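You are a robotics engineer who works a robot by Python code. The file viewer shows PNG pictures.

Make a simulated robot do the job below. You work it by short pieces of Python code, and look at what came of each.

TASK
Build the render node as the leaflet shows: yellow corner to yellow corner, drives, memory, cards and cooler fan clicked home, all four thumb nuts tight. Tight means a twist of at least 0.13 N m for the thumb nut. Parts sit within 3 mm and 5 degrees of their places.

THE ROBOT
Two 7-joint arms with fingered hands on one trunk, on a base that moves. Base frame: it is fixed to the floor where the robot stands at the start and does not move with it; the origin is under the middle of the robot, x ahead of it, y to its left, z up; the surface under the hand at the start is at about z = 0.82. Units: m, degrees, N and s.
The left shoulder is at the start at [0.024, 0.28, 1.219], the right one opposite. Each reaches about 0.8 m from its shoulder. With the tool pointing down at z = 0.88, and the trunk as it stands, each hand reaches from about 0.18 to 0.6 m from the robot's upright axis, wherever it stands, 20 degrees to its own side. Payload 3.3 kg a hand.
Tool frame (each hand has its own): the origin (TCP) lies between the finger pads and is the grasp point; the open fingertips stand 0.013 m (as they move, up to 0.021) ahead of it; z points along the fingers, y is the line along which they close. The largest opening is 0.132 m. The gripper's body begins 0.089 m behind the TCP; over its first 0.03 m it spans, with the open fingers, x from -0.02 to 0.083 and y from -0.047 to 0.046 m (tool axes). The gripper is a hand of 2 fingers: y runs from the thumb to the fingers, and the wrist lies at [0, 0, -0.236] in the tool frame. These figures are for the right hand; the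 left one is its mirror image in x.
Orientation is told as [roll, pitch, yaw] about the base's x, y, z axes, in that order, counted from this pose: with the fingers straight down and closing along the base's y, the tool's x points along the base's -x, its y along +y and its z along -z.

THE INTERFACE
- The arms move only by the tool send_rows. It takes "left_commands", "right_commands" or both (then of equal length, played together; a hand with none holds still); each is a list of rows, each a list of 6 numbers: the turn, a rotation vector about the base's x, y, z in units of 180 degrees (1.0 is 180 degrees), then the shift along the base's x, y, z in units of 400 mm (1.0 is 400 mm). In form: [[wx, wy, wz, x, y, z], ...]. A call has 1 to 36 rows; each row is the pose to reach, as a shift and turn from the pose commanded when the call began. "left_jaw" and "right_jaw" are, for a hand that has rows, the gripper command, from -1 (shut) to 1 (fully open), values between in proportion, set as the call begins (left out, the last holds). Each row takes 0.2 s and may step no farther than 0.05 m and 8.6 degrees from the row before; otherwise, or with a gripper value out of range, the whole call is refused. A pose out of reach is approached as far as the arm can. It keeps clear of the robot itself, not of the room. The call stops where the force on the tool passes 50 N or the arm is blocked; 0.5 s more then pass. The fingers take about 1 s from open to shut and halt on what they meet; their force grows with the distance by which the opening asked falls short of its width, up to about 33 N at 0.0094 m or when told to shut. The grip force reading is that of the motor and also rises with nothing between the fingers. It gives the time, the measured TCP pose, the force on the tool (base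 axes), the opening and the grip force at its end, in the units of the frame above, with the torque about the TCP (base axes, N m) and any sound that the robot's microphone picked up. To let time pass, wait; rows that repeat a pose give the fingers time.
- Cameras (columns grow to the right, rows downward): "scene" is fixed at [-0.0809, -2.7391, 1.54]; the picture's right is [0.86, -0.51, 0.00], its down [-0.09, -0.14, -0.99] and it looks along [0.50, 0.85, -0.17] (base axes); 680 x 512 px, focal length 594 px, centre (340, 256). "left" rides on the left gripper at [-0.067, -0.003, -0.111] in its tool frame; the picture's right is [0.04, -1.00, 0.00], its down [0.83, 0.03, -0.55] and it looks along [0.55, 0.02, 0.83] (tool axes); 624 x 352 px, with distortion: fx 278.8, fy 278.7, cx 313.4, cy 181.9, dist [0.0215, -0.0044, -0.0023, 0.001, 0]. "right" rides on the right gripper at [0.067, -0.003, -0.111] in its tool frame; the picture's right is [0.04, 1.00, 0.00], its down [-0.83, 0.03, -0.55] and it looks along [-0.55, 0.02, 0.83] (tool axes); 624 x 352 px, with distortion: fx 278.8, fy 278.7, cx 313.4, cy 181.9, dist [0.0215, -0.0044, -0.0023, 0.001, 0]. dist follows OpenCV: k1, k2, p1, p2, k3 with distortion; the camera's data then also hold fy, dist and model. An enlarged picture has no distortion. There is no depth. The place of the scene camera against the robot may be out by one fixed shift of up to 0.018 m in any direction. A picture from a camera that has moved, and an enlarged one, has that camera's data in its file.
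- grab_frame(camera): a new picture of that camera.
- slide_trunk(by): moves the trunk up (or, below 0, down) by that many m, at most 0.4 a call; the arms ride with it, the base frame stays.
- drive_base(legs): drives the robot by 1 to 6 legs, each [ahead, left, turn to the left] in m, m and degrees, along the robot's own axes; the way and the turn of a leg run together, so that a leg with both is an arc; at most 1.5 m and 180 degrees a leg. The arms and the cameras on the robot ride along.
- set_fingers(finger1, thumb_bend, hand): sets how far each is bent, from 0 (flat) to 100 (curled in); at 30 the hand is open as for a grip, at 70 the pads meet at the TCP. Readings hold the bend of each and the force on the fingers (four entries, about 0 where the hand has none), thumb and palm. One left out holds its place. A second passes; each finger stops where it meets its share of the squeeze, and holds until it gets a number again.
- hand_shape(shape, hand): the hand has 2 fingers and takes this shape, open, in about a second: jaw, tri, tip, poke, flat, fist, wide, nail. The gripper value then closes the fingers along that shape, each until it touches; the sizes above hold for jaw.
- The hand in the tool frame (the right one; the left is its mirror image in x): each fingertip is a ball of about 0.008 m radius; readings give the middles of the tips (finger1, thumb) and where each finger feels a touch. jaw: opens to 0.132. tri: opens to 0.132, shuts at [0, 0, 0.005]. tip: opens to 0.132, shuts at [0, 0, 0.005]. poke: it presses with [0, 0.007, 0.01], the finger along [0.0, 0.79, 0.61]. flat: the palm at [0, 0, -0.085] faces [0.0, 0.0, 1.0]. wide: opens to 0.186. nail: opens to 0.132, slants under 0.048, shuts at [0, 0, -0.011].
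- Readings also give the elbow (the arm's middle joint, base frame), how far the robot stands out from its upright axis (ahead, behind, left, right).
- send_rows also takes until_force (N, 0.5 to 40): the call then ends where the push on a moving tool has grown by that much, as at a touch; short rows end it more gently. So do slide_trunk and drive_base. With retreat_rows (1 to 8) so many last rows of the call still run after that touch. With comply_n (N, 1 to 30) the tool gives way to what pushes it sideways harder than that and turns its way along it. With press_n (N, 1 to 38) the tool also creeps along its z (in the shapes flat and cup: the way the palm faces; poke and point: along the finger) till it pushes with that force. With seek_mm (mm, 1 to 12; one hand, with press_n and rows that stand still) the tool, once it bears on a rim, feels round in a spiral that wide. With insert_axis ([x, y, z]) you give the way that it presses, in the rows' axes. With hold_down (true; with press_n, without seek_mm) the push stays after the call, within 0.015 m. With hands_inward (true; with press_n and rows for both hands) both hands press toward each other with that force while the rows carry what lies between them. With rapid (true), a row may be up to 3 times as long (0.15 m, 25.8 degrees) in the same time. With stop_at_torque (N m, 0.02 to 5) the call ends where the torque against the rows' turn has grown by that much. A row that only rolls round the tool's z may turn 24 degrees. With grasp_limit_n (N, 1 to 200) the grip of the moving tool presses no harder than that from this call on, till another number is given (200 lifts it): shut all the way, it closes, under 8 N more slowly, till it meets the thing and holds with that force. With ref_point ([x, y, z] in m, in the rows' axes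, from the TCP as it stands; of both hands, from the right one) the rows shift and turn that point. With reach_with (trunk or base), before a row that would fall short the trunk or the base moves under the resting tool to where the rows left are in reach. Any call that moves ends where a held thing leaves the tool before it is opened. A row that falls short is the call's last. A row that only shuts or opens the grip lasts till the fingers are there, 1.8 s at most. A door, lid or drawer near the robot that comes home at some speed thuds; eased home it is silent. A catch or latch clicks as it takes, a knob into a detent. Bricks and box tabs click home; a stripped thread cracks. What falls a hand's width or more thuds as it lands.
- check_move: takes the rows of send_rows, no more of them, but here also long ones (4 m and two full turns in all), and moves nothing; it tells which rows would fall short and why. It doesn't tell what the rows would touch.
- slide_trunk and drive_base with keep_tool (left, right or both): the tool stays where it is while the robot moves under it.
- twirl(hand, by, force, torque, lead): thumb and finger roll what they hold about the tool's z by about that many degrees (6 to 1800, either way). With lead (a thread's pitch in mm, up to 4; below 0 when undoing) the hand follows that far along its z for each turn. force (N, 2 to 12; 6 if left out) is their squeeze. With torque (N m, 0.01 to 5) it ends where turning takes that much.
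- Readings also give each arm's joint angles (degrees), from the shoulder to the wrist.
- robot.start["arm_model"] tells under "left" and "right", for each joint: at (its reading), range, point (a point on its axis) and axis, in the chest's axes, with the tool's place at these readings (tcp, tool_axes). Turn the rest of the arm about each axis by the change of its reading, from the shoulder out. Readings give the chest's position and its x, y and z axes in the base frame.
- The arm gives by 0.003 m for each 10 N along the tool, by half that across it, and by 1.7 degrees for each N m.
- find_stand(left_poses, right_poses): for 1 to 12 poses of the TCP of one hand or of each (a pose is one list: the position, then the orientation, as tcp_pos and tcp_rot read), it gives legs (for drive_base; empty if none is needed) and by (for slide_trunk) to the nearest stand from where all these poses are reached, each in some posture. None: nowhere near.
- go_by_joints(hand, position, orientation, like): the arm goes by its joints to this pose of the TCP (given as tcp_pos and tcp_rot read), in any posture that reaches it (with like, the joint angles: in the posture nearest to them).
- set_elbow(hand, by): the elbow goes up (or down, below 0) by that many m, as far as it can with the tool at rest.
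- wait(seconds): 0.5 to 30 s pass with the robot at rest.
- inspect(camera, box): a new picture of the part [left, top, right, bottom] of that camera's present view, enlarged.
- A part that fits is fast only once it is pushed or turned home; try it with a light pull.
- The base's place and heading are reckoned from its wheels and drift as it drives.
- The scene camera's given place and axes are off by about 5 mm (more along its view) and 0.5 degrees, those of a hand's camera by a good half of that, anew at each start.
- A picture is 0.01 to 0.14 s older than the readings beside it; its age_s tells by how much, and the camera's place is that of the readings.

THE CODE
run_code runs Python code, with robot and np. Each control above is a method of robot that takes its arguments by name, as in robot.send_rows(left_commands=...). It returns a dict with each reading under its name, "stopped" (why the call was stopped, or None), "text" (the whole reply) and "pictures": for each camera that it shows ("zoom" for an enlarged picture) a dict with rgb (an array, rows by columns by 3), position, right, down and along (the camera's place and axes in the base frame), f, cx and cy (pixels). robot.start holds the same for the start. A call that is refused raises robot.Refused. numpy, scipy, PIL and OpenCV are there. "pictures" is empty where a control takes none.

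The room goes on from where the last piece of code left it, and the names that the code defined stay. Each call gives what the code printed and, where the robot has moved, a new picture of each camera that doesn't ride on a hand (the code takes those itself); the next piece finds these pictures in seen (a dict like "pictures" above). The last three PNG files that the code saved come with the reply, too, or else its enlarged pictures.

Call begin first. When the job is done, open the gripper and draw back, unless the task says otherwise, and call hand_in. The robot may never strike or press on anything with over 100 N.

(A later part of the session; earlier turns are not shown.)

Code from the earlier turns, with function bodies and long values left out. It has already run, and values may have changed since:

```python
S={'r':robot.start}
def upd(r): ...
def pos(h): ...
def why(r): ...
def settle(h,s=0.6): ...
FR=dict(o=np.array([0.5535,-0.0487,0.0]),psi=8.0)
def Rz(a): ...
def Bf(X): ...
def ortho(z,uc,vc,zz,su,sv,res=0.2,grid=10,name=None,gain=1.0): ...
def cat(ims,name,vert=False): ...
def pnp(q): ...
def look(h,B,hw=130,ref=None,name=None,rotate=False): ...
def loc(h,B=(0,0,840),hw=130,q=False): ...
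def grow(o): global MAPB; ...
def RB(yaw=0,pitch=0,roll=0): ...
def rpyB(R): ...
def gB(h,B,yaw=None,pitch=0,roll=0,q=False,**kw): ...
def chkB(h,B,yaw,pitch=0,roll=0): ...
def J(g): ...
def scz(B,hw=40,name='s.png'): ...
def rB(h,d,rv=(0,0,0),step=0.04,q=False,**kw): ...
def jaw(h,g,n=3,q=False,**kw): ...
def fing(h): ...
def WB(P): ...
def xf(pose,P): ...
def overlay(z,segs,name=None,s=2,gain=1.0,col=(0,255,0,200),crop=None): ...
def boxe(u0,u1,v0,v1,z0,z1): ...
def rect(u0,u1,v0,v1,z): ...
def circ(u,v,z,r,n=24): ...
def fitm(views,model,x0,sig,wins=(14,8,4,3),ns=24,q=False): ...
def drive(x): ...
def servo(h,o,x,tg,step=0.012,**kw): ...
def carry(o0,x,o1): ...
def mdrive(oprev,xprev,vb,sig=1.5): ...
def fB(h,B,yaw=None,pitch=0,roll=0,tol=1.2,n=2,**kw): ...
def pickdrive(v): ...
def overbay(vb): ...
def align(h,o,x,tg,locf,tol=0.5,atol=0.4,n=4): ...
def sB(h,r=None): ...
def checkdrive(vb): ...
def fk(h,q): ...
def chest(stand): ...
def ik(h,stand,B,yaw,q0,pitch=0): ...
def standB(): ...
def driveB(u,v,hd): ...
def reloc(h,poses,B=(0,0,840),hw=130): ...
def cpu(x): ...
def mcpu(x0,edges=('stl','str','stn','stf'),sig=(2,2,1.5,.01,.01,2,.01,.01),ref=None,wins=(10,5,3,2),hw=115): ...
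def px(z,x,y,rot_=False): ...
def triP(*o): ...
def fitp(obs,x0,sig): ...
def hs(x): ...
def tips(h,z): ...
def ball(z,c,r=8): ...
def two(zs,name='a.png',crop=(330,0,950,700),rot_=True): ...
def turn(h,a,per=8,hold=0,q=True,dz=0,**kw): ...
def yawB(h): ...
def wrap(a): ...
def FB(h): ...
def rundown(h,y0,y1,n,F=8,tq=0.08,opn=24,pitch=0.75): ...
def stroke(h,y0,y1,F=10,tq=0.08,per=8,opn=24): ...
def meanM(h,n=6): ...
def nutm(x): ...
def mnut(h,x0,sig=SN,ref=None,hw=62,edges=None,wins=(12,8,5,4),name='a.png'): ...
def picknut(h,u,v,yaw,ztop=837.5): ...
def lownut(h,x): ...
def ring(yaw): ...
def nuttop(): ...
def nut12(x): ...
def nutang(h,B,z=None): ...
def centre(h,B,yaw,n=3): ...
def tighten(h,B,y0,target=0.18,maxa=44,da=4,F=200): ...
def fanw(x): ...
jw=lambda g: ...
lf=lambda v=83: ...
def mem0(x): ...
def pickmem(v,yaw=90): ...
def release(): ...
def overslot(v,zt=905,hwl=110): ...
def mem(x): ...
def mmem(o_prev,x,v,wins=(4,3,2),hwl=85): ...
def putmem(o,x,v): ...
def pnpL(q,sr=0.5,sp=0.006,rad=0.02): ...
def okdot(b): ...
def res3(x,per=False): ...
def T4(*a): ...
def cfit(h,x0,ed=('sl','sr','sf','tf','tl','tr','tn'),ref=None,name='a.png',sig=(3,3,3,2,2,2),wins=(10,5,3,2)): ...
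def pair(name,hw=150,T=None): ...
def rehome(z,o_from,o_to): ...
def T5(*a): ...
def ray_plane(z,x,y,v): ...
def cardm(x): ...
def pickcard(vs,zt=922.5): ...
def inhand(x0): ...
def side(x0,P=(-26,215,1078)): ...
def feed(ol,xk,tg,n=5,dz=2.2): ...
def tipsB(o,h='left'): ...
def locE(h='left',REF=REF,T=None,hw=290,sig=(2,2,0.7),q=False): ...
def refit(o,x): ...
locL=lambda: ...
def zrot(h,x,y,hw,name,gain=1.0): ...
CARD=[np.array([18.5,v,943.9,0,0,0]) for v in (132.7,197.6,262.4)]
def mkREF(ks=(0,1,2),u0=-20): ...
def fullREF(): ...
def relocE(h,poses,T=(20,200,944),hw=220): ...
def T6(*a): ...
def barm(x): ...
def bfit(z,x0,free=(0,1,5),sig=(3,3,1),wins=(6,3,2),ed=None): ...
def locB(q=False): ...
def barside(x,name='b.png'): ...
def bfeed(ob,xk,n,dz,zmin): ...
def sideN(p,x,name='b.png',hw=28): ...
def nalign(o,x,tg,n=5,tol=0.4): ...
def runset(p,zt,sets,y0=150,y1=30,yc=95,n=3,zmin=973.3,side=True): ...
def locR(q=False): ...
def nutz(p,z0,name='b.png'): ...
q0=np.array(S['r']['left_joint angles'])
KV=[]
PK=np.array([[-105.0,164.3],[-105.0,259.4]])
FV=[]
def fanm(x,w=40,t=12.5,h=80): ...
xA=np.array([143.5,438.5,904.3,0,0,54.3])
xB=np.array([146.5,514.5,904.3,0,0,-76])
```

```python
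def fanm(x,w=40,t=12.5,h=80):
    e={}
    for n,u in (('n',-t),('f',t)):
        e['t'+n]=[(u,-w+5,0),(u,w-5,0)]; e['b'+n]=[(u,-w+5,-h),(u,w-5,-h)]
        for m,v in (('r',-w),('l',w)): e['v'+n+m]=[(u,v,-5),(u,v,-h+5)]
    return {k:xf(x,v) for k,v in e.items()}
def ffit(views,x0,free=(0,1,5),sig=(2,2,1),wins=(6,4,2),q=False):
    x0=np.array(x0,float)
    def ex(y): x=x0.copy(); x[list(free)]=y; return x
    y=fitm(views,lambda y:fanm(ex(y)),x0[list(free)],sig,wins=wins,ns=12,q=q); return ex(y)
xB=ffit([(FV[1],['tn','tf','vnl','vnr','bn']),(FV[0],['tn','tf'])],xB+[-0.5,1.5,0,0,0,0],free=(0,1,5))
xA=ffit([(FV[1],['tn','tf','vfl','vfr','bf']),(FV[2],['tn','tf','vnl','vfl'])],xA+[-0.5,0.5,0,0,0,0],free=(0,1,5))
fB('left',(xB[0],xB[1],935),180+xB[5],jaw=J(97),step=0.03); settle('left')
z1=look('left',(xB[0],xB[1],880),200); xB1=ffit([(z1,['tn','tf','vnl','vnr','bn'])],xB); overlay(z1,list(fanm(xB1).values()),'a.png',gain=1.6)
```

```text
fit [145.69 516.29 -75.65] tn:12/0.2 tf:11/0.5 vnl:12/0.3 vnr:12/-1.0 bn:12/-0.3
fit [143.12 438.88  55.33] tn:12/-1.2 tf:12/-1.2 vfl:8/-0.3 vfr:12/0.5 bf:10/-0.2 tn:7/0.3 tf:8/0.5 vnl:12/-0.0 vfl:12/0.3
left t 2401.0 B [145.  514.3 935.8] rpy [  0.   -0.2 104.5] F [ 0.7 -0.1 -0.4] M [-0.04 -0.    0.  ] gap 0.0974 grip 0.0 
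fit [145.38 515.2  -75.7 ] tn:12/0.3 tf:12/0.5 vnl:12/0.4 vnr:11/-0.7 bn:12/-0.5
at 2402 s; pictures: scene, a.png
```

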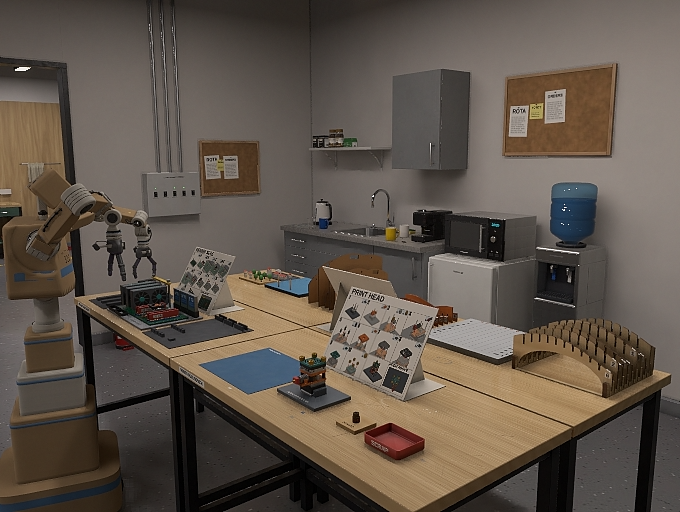

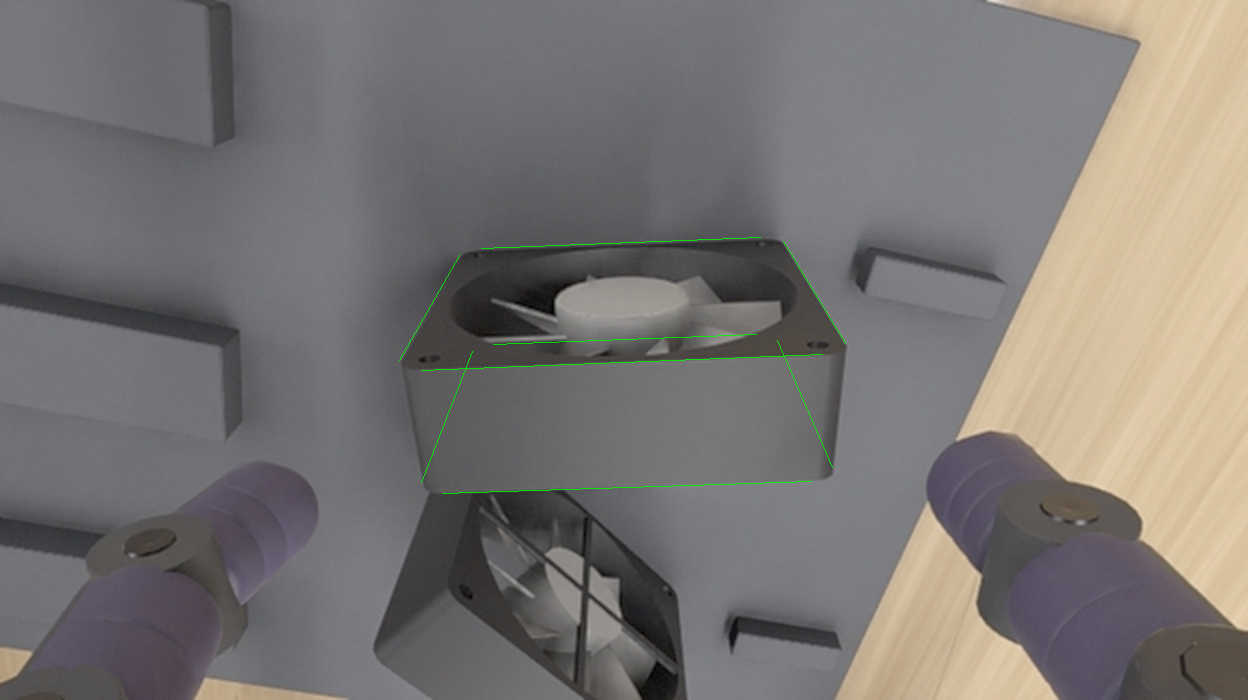

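```python
d=np.r_[xB1[:2],894]-Bf(z1['tcp']); r=rB('left',d,step=0.008,until_force=3); settle('left')
z2=look('left',(xB[0],xB[1],880),220); xB2=ffit([(z2,['tn','tf','vnl','vnr','bn'])],xB1,free=(0,1,2,5),sig=(2,2,1,1))
d=xB2[:3]+[0,0,-11]-Bf(z2['tcp']); print(d.round(2))
if np.abs(d).max()>0.7: rB('left',d*0.85,q=True)
jaw('left',0,5,grasp_limit_n=10); fing('left'); settle('left')
z2=look('left',(xB[0],xB[1],880),220); xB2=ffit([(z2,['tn','tf','vnl','vnr','bn'])],xB2,free=(0,1,2,4,5),sig=(2,2,1,1,1)); print('rel',(xB2[:3]-Bf(z2['tcp'])).round(2))
rB('left',(0,0,20),step=0.005); r=settle('left',1.2); print(r['left_mean force'])
z3=look('left',(xB[0],xB[1],900),220); xc=carry(z2,xB2,z3); overlay(z3,list(fanm(xc).values()),'a.png',gain=1.6)
```

```text
left t 2403.7 B [145.9 514.8 891.7] rpy [  0.   -0.2 104.5] F [-0.8 -0.6 -0.2] M [ 0.    0.   -0.01] gap 0.0974 grip 0.1 
fit [146.02 514.38 902.58 -75.82] tn:12/0.3 tf:11/-0.2 vnl:12/0.0 vnr:12/-0.1 bn:12/-0.3
[ 0.3  -0.36 -0.14]
left t 2407.0 B [146.  514.8 891.9] rpy [  0.   -0.2 104.5] F [ 0.9 -0.2  1.2] M [0.   0.01 0.  ] gap 0.0715 grip 10.1 
{'left_finger_gap': 0.0715, 'left_bend': [51.0, 45.0], 'left_finger forces': [10.0, 0.1, 0.1, 0.0, 10.2, 0.0], 'left_fingertips': [[-0.0003, 0.0386, 0.0053], [0.0, -0.0512, 0.0054]], 'left_touch': [[0.0001, 0.0334, 0.0052], [-0.0002, -0.0449, 0.0034]]}
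fit [147.34 515.02 903.01  -0.18 -75.79] tn:12/0.0 tf:9/0.0 vnl:5/0.2 vnr:3/-0.0 bn:12/-0.0
rel [ 1.62  0.18 11.34]
left t 2408.8 B [144.7 515.1 913.1] rpy [  0.   -0.2 104.7] F [-0.6 -0.1 -0.8] M [-0.02  0.    0.  ] gap 0.0715 grip 10.1 
[-0.19, -0.05, -0.46]
at 2410 s; pictures: scene, a.png
```

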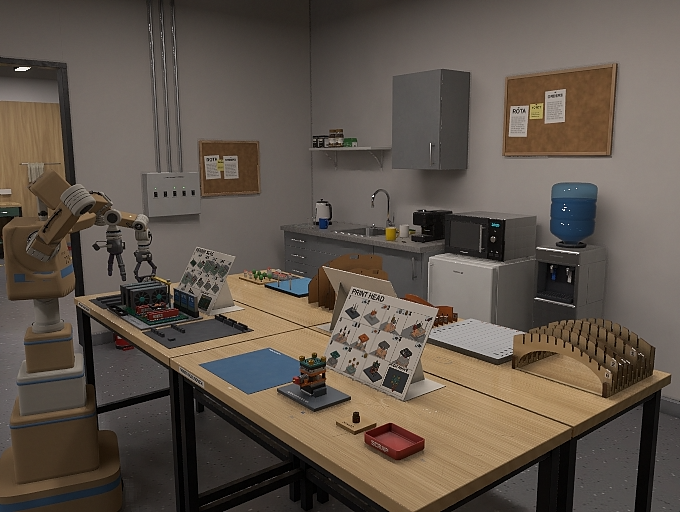

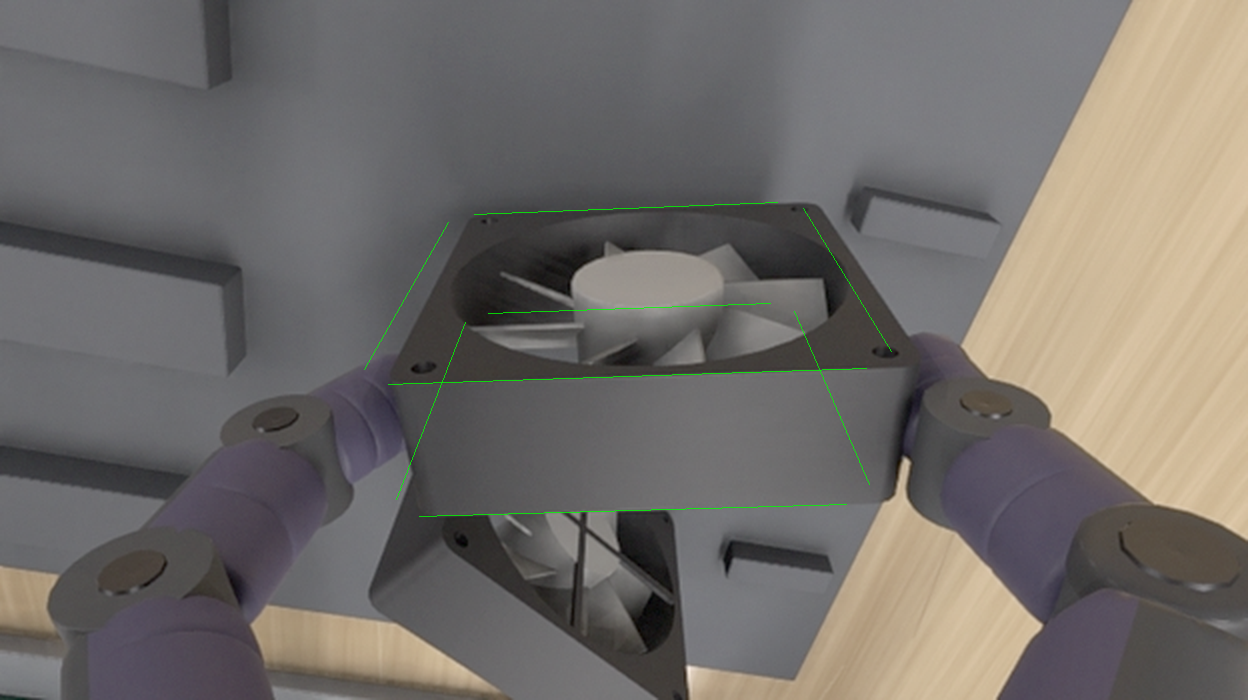

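```python
xc2=xc.copy(); xc2[:3]+=Rz(xc[5])@np.array([0,4.8,0])
xB3=ffit([(z3,['tn','tf','vnl','vnr','bn'])],xc2,free=(0,1,3,4,5),sig=(3,3,1,1,1),wins=(8,5,3,2)); overlay(z3,list(fanm(xB3).values()),'c.png',gain=1.6)
gB('left',(140,515,995),104,step=0.025,q=True); gB('left',(-60,470,995),160,step=0.03,q=True); gB('left',(-107,400,975),180,step=0.025,q=True); gB('left',(-107,254,950),180,step=0.02)
gB('right',(-140,-20,960),70,-25,q=True); gB('right',(-115,60,915),88,-28); settle('right')
ol=look('left',(-100,255,900),260); xk=carry(z3,xB3,ol); print(xk.round(2))
def pkm(p,z=845.5): return [rect(p[0]-15.9,p[0]+15.9,p[1]-43.5,p[1]+43.5,z),rect(p[0]-13,p[0]+13,p[1]-40.5,p[1]+40.5,z-2)]
overlay(ol,list(fanm(xk).values())+pkm(PK[0])+pkm(PK[1]),'a.png',gain=1.5)
zr=look('right',(-105,240,890),130); overlay(zr,list(fanm(xk).values())+pkm(PK[0])+pkm(PK[1]),gain=1.5).rotate(180).save('b.png')
```

```text
fit [150.79 515.98   0.09  -0.24 -75.81] tn:12/0.0 tf:10/0.0 vnl:12/0.1 vnr:12/-0.0 bn:12/0.2
left t 2417.5 B [-105.1  257.1  951.3] rpy [   0.1   -0.2 -179.9] F [ 0.  -0.5 -0.7] M [-0.02 -0.03  0.01] gap 0.0711 grip 10.4 
right t 2421.7 B [-113.9   60.9  916.3] rpy [  0.5 -27.9  87.8] F [-0.1 -1.2  0. ] M [ 0.03 -0.01  0.01] gap 0.132 grip 0.1 
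[-106.75  261.65  962.15    0.07   -0.14   -0.18]
at 2422 s; pictures: scene, c.png, a.png, b.png
```

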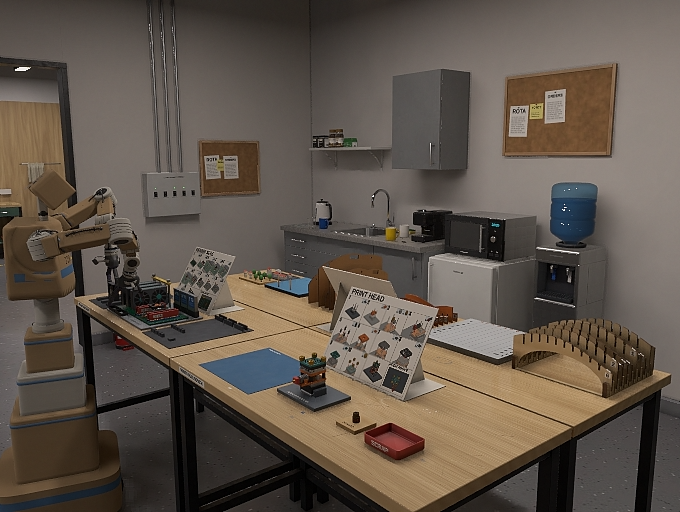

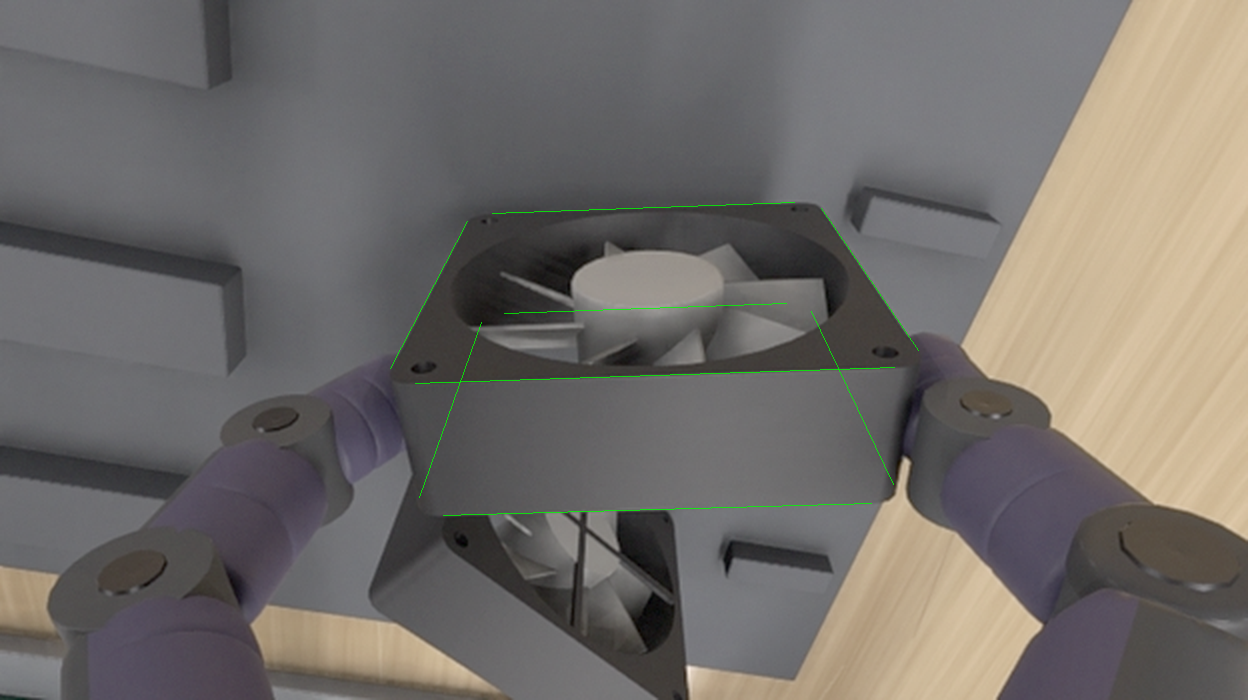

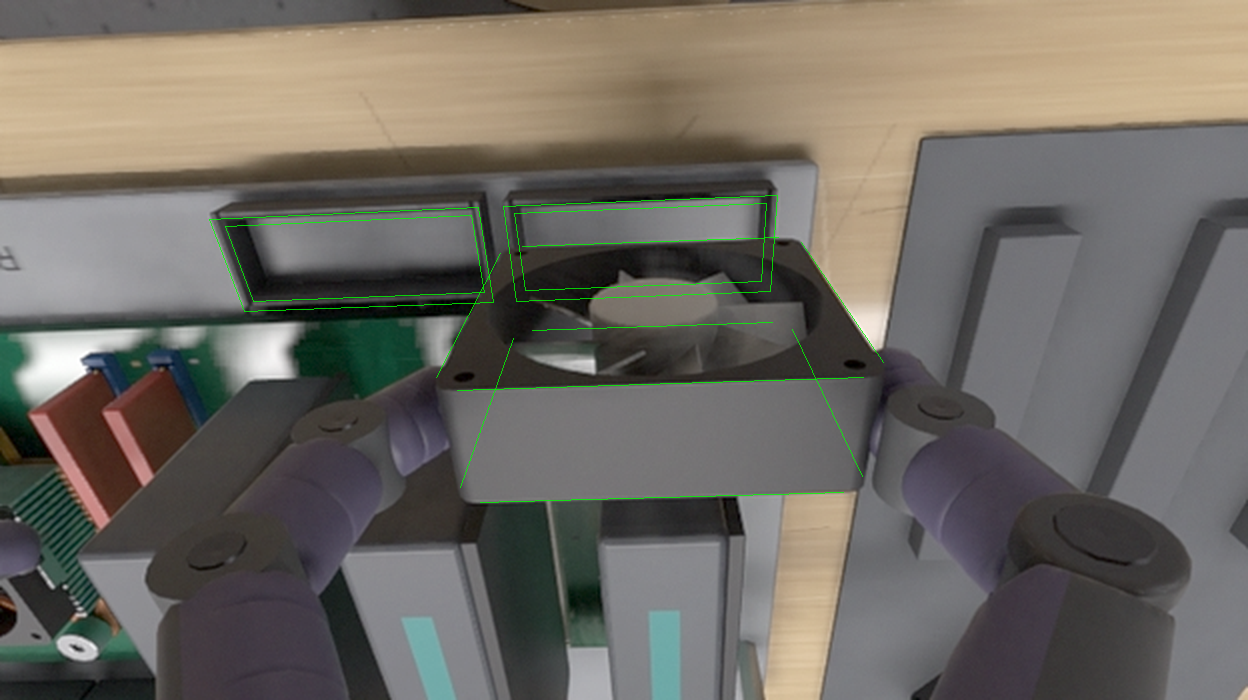

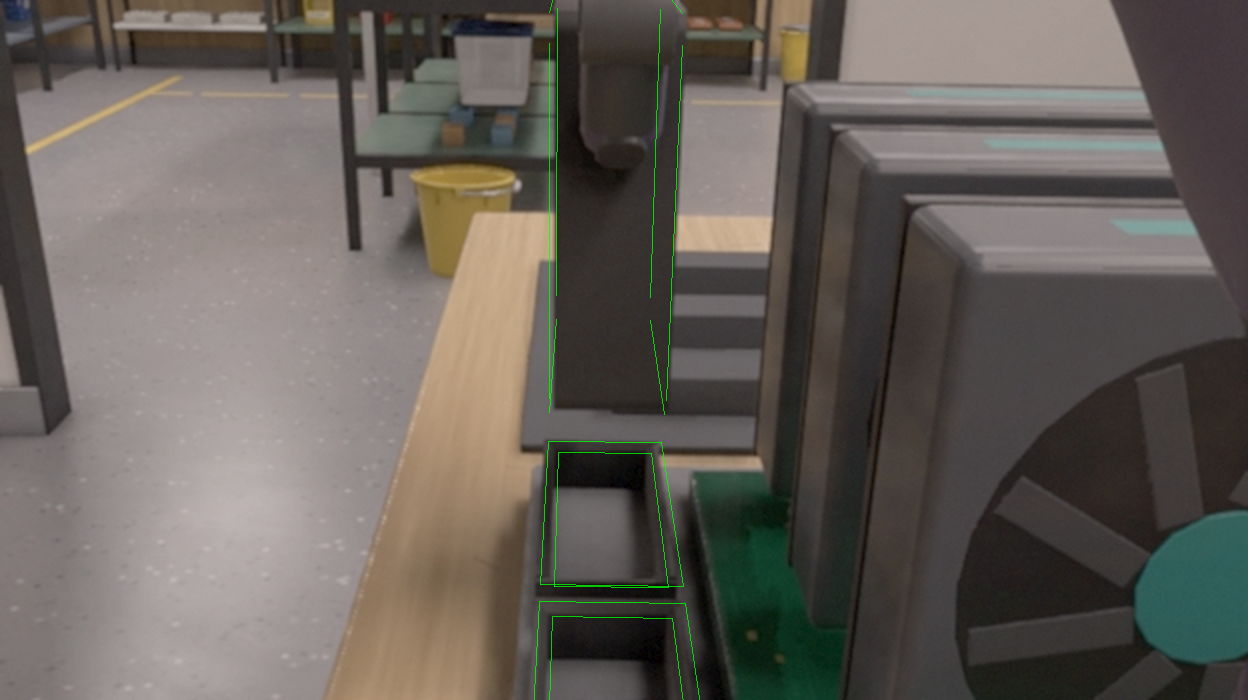

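```python
xk=ffit([(ol,['tn','tf','vnl','vnr','bn']),(zr,['vnr','vfr'])],xk,free=(0,1,2,3,4,5),sig=(2,2,1,1,1,1),wins=(6,4,2))
RN={k:v for k,v in fullREF().items() if k in ('n1','n2')}
for k in (1,2):
    RN['l%d'%k]=xf(CARD[k],[(-59,3.9,0),(-25,3.9,0)]); RN['r%d'%k]=xf(CARD[k],[(-59,-3.9,0),(-25,-3.9,0)])
def locF(): return look('left',Bf(pos('left'))+[5,0,-40],260)
ol,xk=align('left',ol,xk,[-105.7,PK[1][1],845.5+80+10],locF,n=1)
ol,xk=align('left',ol,xk,[-105.7,PK[1][1],845.5+80+4],locF,n=3,tol=0.7,atol=0.4)
def fanviews(p,x):
    a=look('left',(p[0]-8,p[1],845),90); b=look('right',(p[0],p[1]-40,852),45)
    overlay(a,list(fanm(x).values())+pkm(p),gain=1.9,col=(0,255,0,90)).rotate(180).save('a.png'); overlay(b,list(fanm(x).values())+pkm(p),gain=1.9,col=(0,255,0,90)).rotate(180).save('b.png'); return a,b
va,vb=fanviews(PK[1],xk)
```

```text
fit [-106.5   261.04  961.71    0.51   -0.3     0.37] tn:12/0.3 tf:12/-0.1 vnl:12/-0.0 vnr:12/0.2 bn:12/-0.1 vnr:12/0.7 vfr:11/-0.3
move [  0.71  -1.74 -26.16] [-0.51  0.3  -0.37]
  part [-105.04  258.23  936.38   -0.14   -0.16   -0.08]
move [-0.68  1.2  -6.89] [0.14 0.16 0.08]
  part [-105.02  259.04  928.57   -0.11   -0.2     0.02]
at 2426 s; pictures: scene, a.png, b.png
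```

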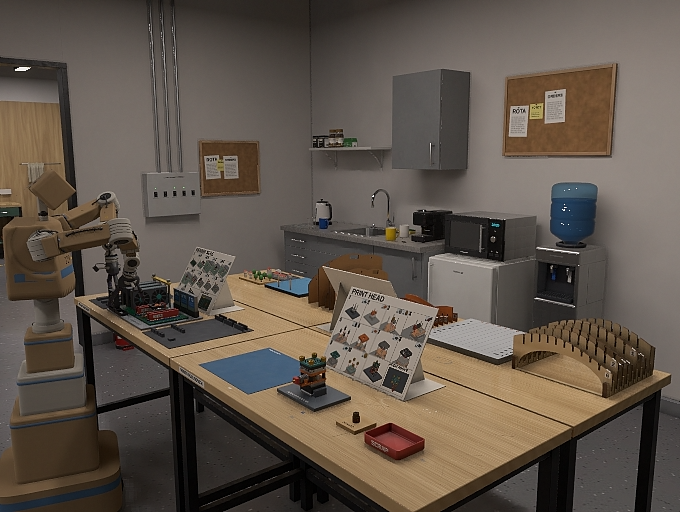

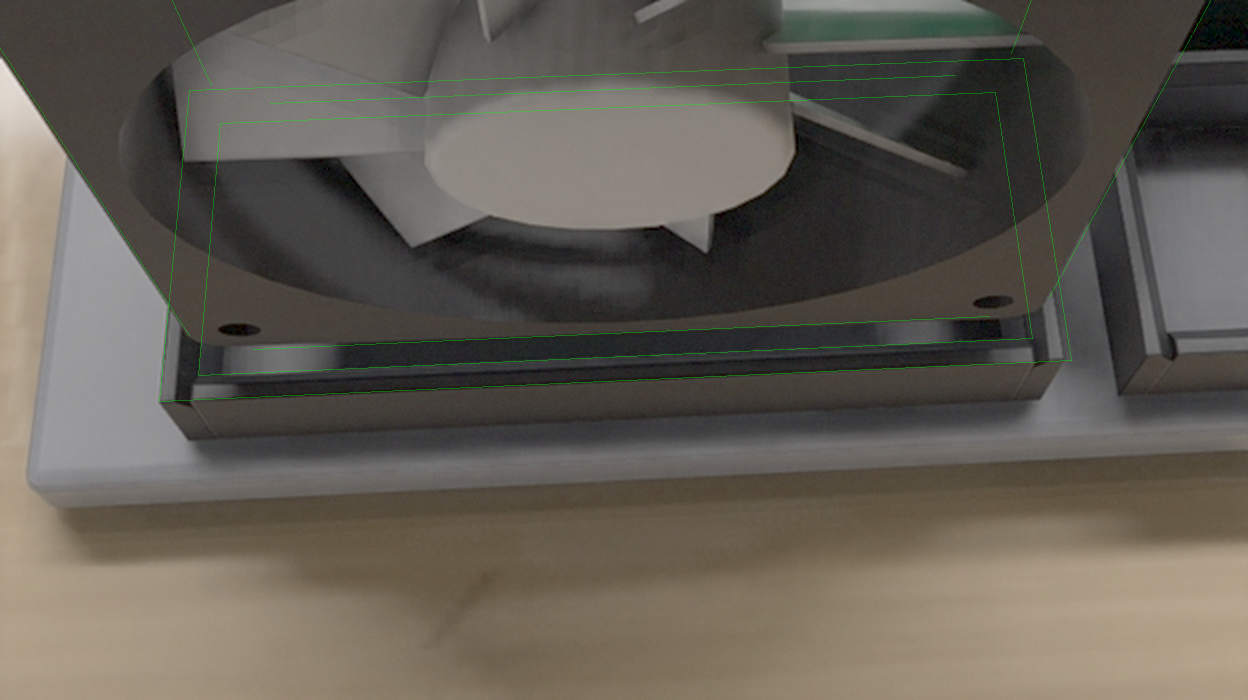

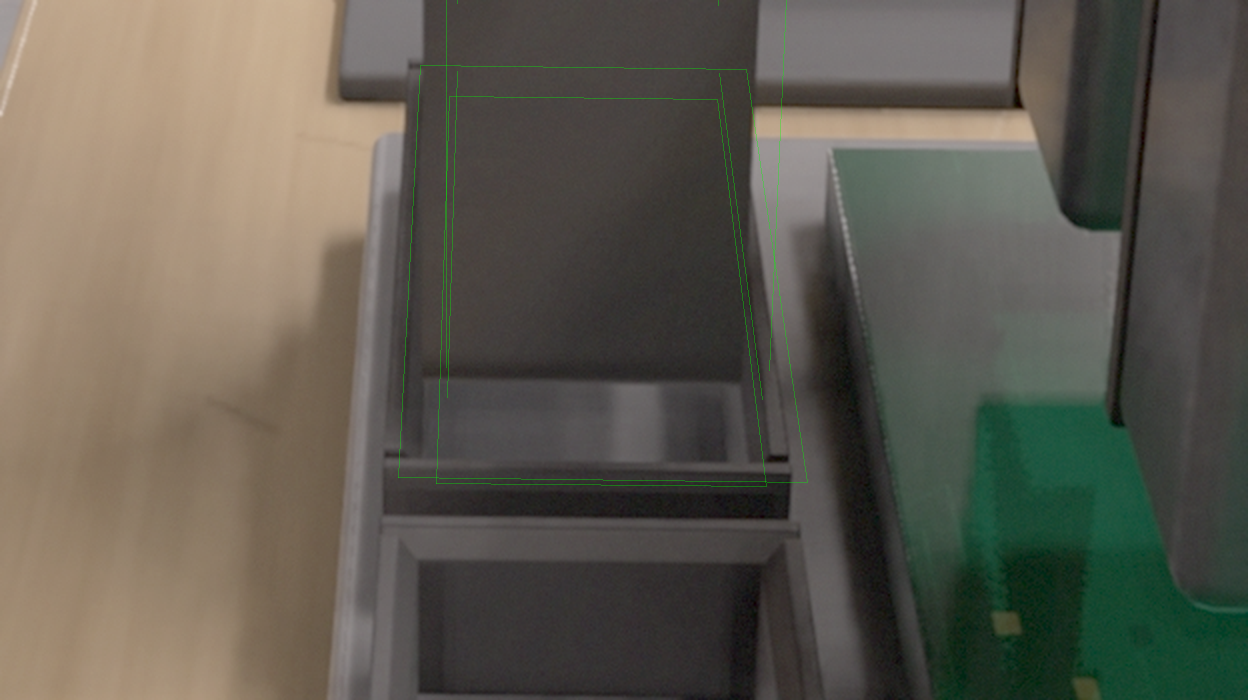

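```python
rB('left',(0.3,0.7,0),q=True)
r=rB('left',(0,0,-7),step=0.0015,until_force=2.5); r2=settle('left'); print(r2['left_mean force'])
o2=locF(); xk=carry(ol,xk,o2); ol=o2; print(xk.round(2))
if not r['stopped']:
    r=rB('left',(0,0,-14),step=0.0015,until_force=3); r2=settle('left'); print(r2['left_mean force'])
    o2=locF(); xk=carry(ol,xk,o2); ol=o2; print(xk.round(2))
va,vb=fanviews(PK[1],xk)
```

```text
left t 2428.4 B [-102.9  255.6  912.2] rpy [  0.8  -0.2 179.7] F [ 0.1 -0.1 -0.3] M [-0.01 -0.02  0.  ] gap 0.0686 grip 10.0 ['stopped in row 5 ( (touch)']
[0.16, 0.24, -0.2]
[-104.26  260.07  922.82   -0.11   -0.29   -0.11]
at 2429 s; pictures: scene, a.png, b.png
```

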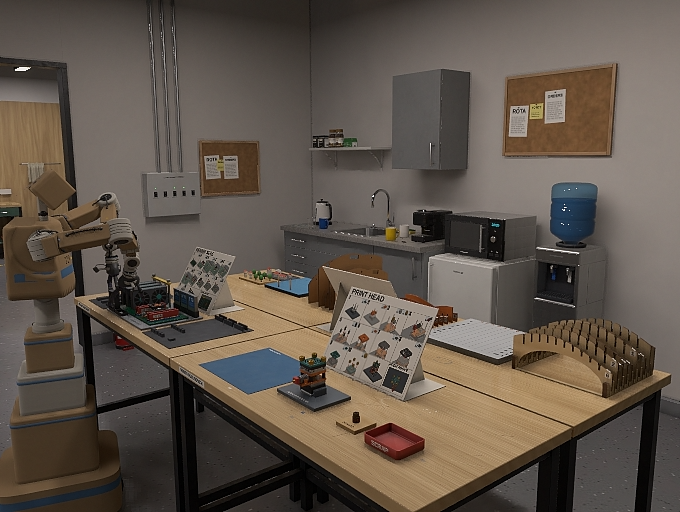

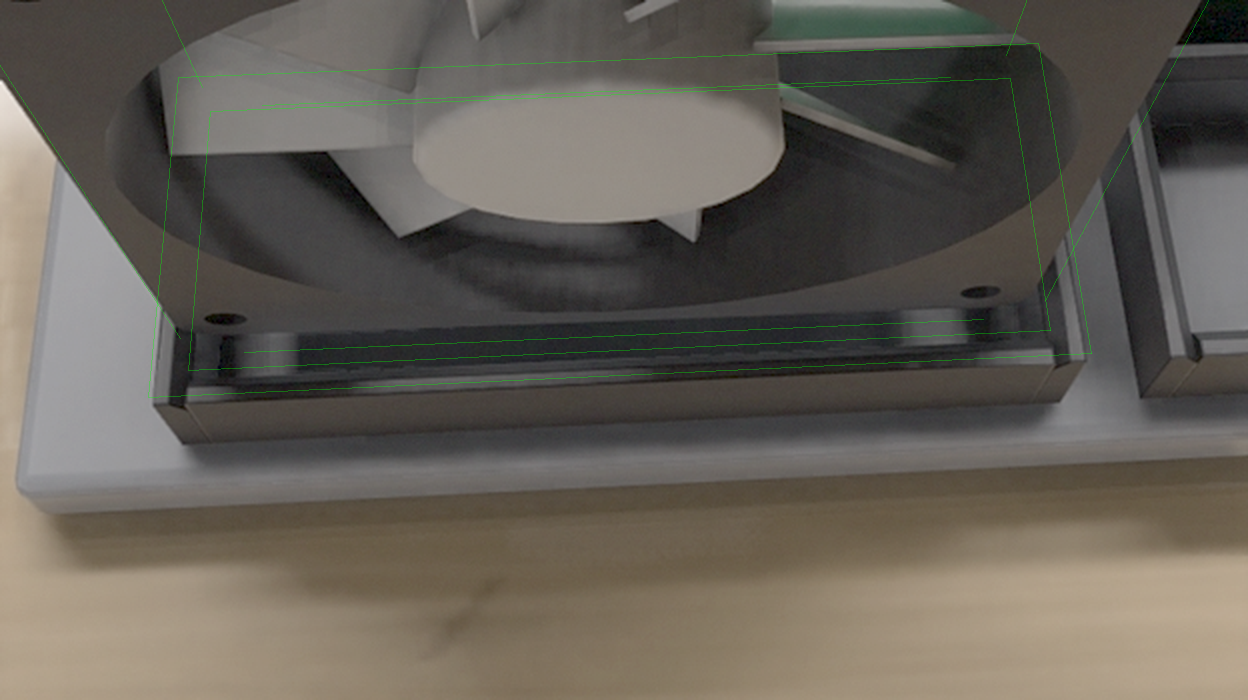

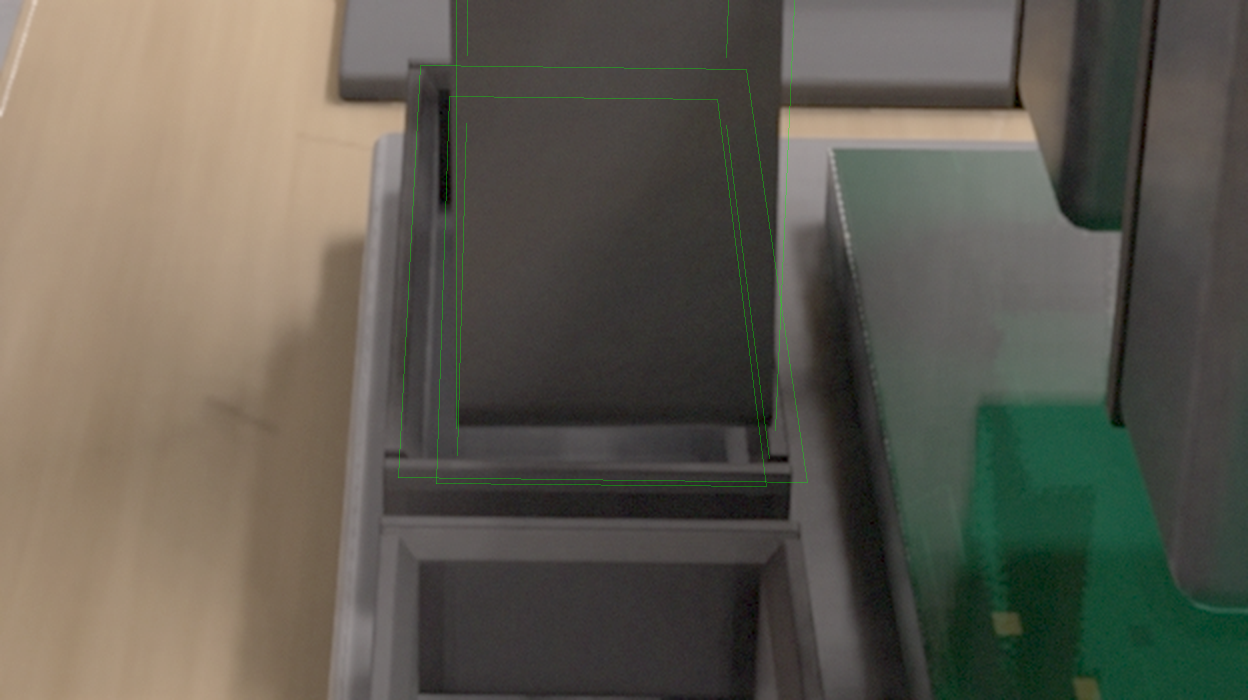

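```python
rB('left',(0,0,2.5),q=True); rB('left',(-1.8,-1.2,0)); settle('left')
o2=locF(); xk=carry(ol,xk,o2); ol=o2; xk=ffit([(ol,['tn','tf','vnl','vnr','bn'])],xk,free=(0,1,3,4,5),sig=(2,2,1,1,1))
va,vb=fanviews(PK[1],xk)
```

```text
left t 2429.9 B [-105.8  254.1  915.7] rpy [  0.6  -0.3 179.7] F [-0.5  0.1 -1.4] M [-0.02  0.02  0.02] gap 0.0686 grip 10.3 
fit [-105.79  258.45   -0.13   -0.57   -0.51] tn:12/0.2 tf:12/-0.5 vnl:12/-0.0 vnr:12/0.0 bn:12/0.1
at 2431 s; pictures: scene, a.png, b.png
```

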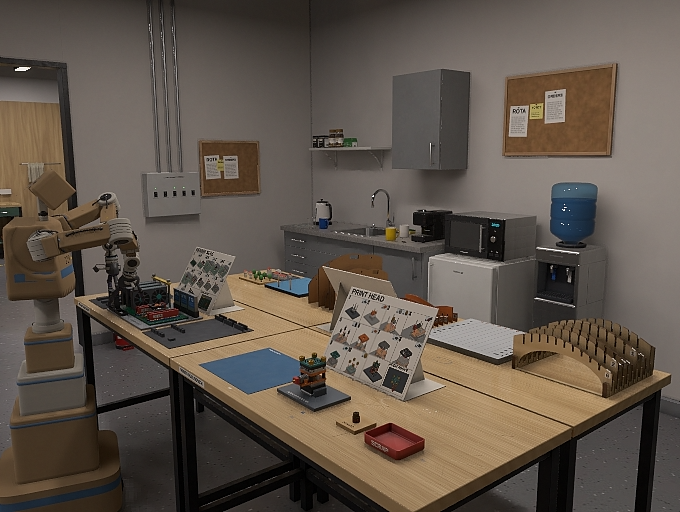

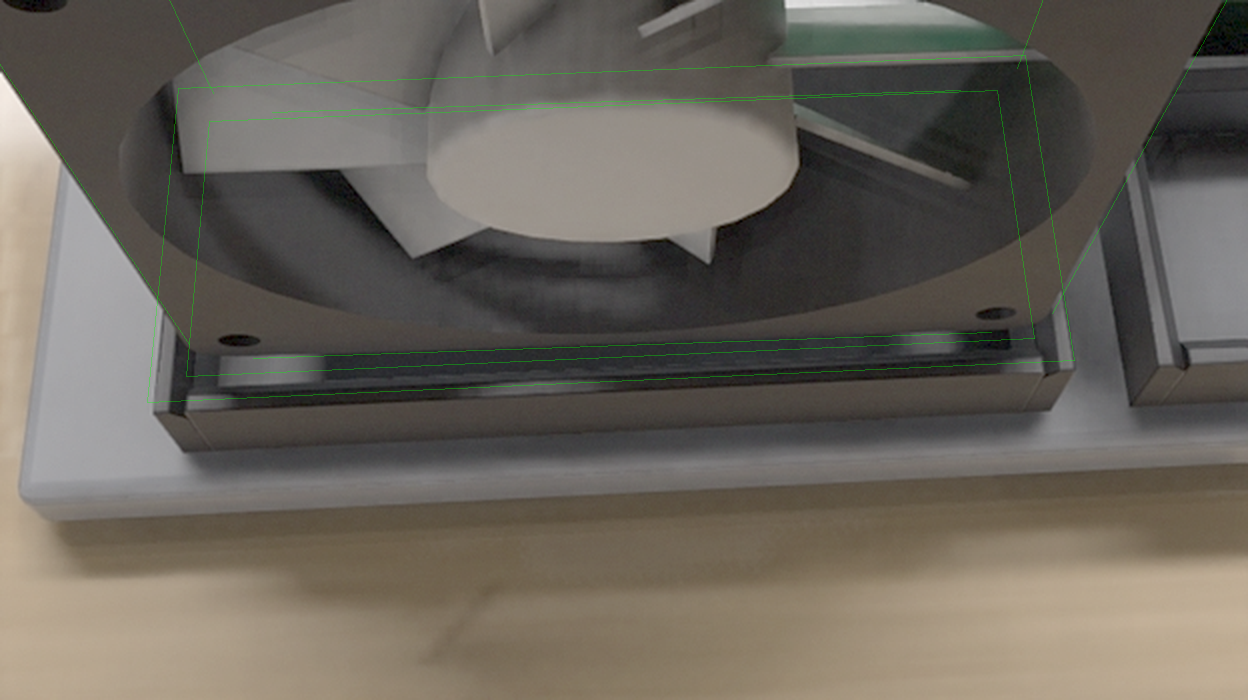

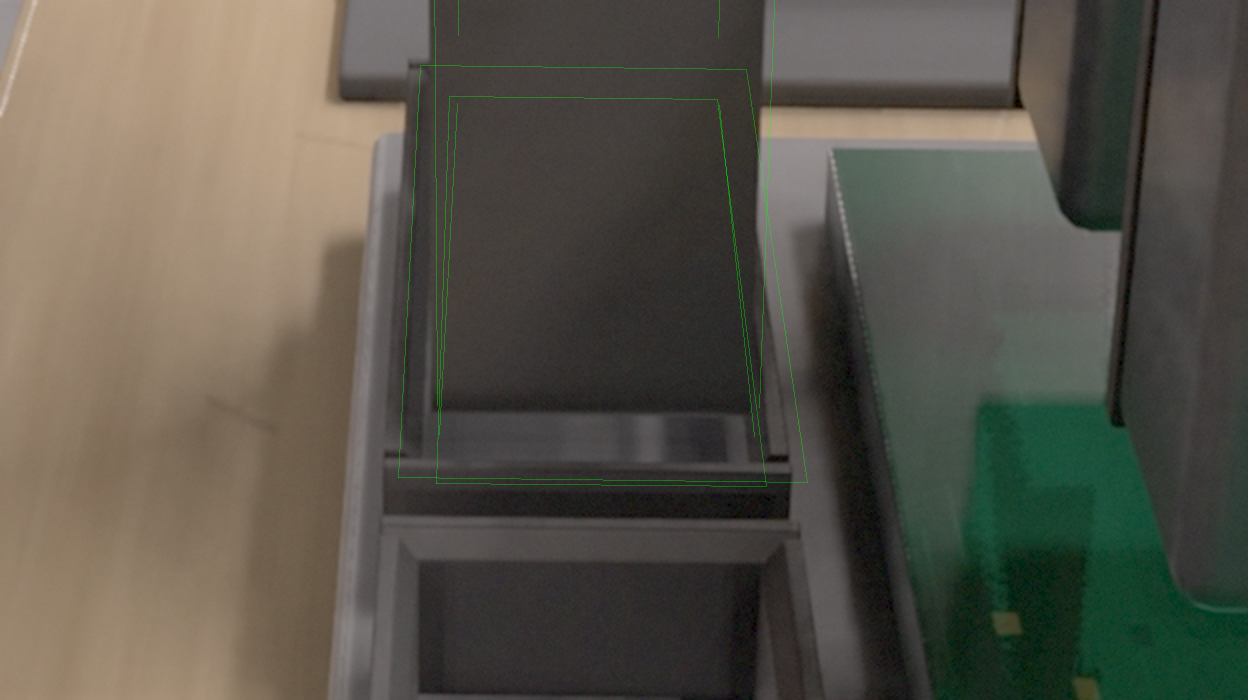

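```python
def ffeed(ol,xk,d0,n=8):
    for i in range(n):
        f=np.zeros(2) if i==0 else np.clip(F[:2]*0.35,-0.5,0.5); e=np.array(d0) if i==0 else f
        r=rB('left',(e[0],e[1],-2.5),step=0.0012,until_force=2.5,q=True); r2=settle('left',0.8); F=Rz(FR['psi']).T@np.array(r2['left_mean force'])
        o2=locF(); xk=carry(ol,xk,o2); ol=o2; print(xk.round(2),F.round(1),r2['left_moment'],r['stopped'] and 'STOP')
        if r['stopped'] or F[2]>0.6: break
    return ol,xk
ol,xk=ffeed(ol,xk,(-0.4,0.4)); va,vb=fanviews(PK[1],xk)
```

```text
[-106.94  259.73  924.07   -0.08   -0.61   -0.46] [ 0.  -0.2 -0.8] [0.03, -0.02, 0.02] None
[-106.8   259.14  921.39   -0.08   -0.67   -0.51] [ 0.3  0.1 -1.1] [0.02, 0.02, 0.0] None
[-106.88  260.53  918.82   -0.09   -0.61   -0.52] [-0.1  0.2 -0.8] [-0.04, -0.02, 0.03] None
[-107.34  260.31  916.32   -0.11   -0.61   -0.56] [ 0.   0.1 -1.1] [0.0, -0.02, -0.02] None
[-106.2   259.91  916.07   -0.09   -0.75   -0.52] [-0.2  0.3 -0.8] [0.03, 0.01, -0.01] None
[-105.56  260.1   914.01   -0.11   -0.66   -0.59] [0.5 0.5 1. ] [-0.01, 0.01, 0.01] STOP
at 2441 s; pictures: scene, a.png, b.png
```

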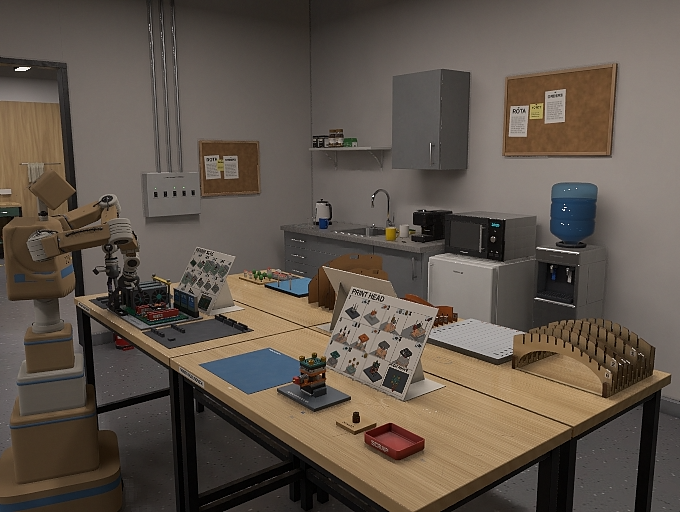

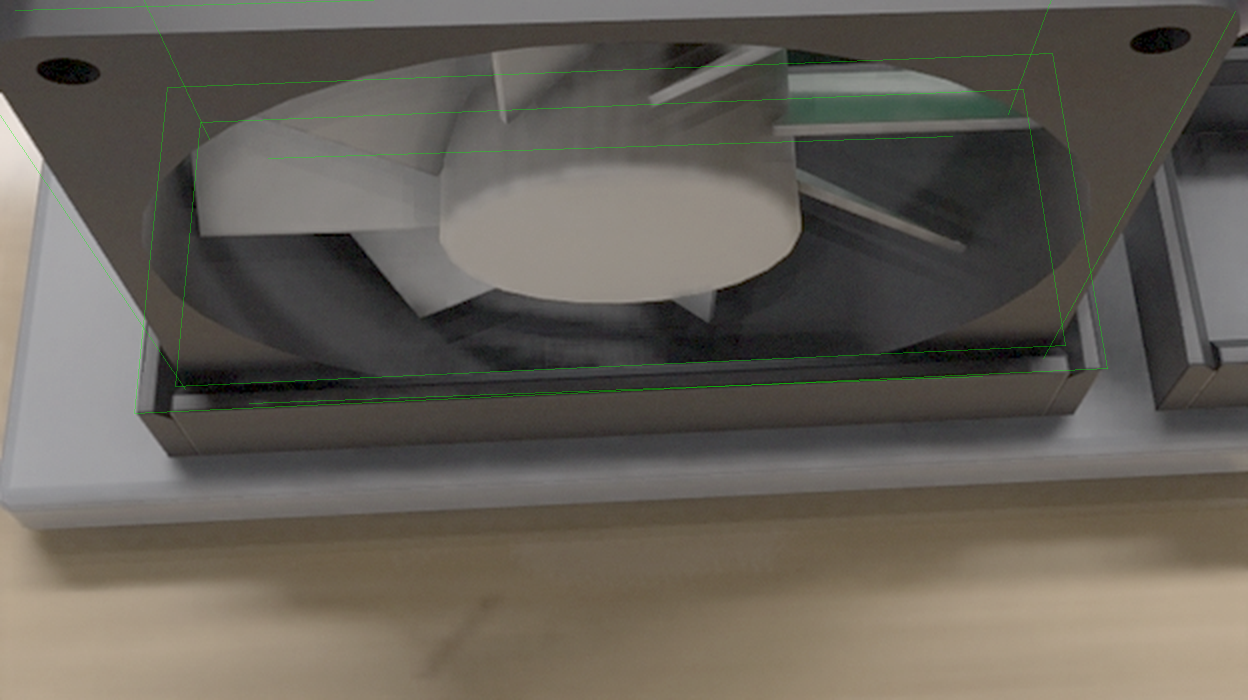

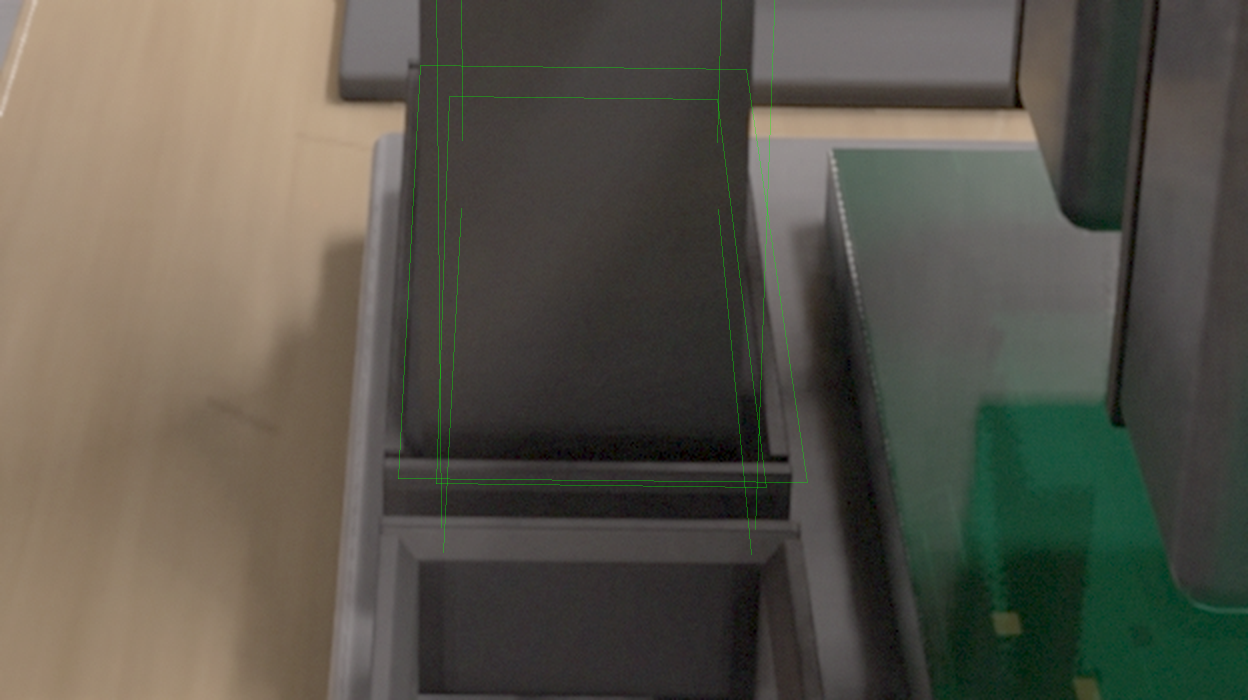

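```python
r=rB('left',(0,0,-4),step=0.001,until_force=5); why(r); r2=settle('left'); print(r2['left_mean force'])
jaw('left',104,5); fing('left'); rB('left',(0,0,45),step=0.008,until_force=3); settle('left')
gB('left',(-120,240,985),180,q=True); settle('left')
o=locE('left',{k:v for k,v in fullREF().items() if k[0] in 'lrn'},(-60,235,900),260,sig=(2,2,.3)); zr=look('right',(-105,240,880),130)
xF2=ffit([(o,['tn','tf','vnl','vnr']),(zr,['vnr','vfr','tn','tf'])],[-105.3,259.4,912,0,0,0],free=(0,1,2,4,5),sig=(2,2,2,1,1))
overlay(o,list(fanm(xF2).values())+pkm(PK[0])+pkm(PK[1]),gain=1.5).rotate(180).save('a.png'); overlay(zr,list(fanm(xF2).values()),gain=1.5).rotate(180).save('b.png')
```

```text
left t 2442.8 B [-106.1  254.6  902.6] rpy [  0.8  -0.2 179.7] F [0.3 0.2 1.1] M [-0.06 -0.01  0.03] gap 0.0667 grip 10.1 ['stopped in row 4 ( (touch)']
["left joints allow a turn about the tool's z of: [300.0, -50.0]"]
[0.4, 0.04, 0.86]
left t 2445.5 B [-106.9  256.2  901.8] rpy [  0.6  -0.3 179.7] F [-0.7 -0.4 -0.5] M [ 0.04  0.01 -0.02] gap 0.1042 grip 0.1 
{'left_finger_gap': 0.1042, 'left_bend': [38.0, 38.0], 'left_finger forces': [0.0, 0.0, 0.1, 0.0, 0.0, 0.0], 'left_fingertips': [[-0.0002, 0.06, 0.0045], [0.0, -0.0598, 0.0048]], 'left_touch': [[0.0007, 0.0347, 0.0056], [0.0002, -0.0447, 0.0051]]}
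left t 2447.7 B [-104.3  253.6  946.1] rpy [  0.8  -0.2 179.8] F [-0.5  0.4 -0.2] M [-0.01 -0.03 -0.01] gap 0.1042 grip 0.1 
locE [0.48 0.49 0.39] [-123.42  241.08  985.45] [  -0.33   -0.06 -179.83]
fit [-106.06  258.56  912.47   -0.03   -0.49] tn:12/-0.2 tf:12/-0.2 vnl:12/0.5 vnr:12/-0.4 vnr:12/0.0 vfr:12/-0.3 tn:12/-0.0 tf:12/0.8
at 2450 s; pictures: scene, a.png, b.png
```

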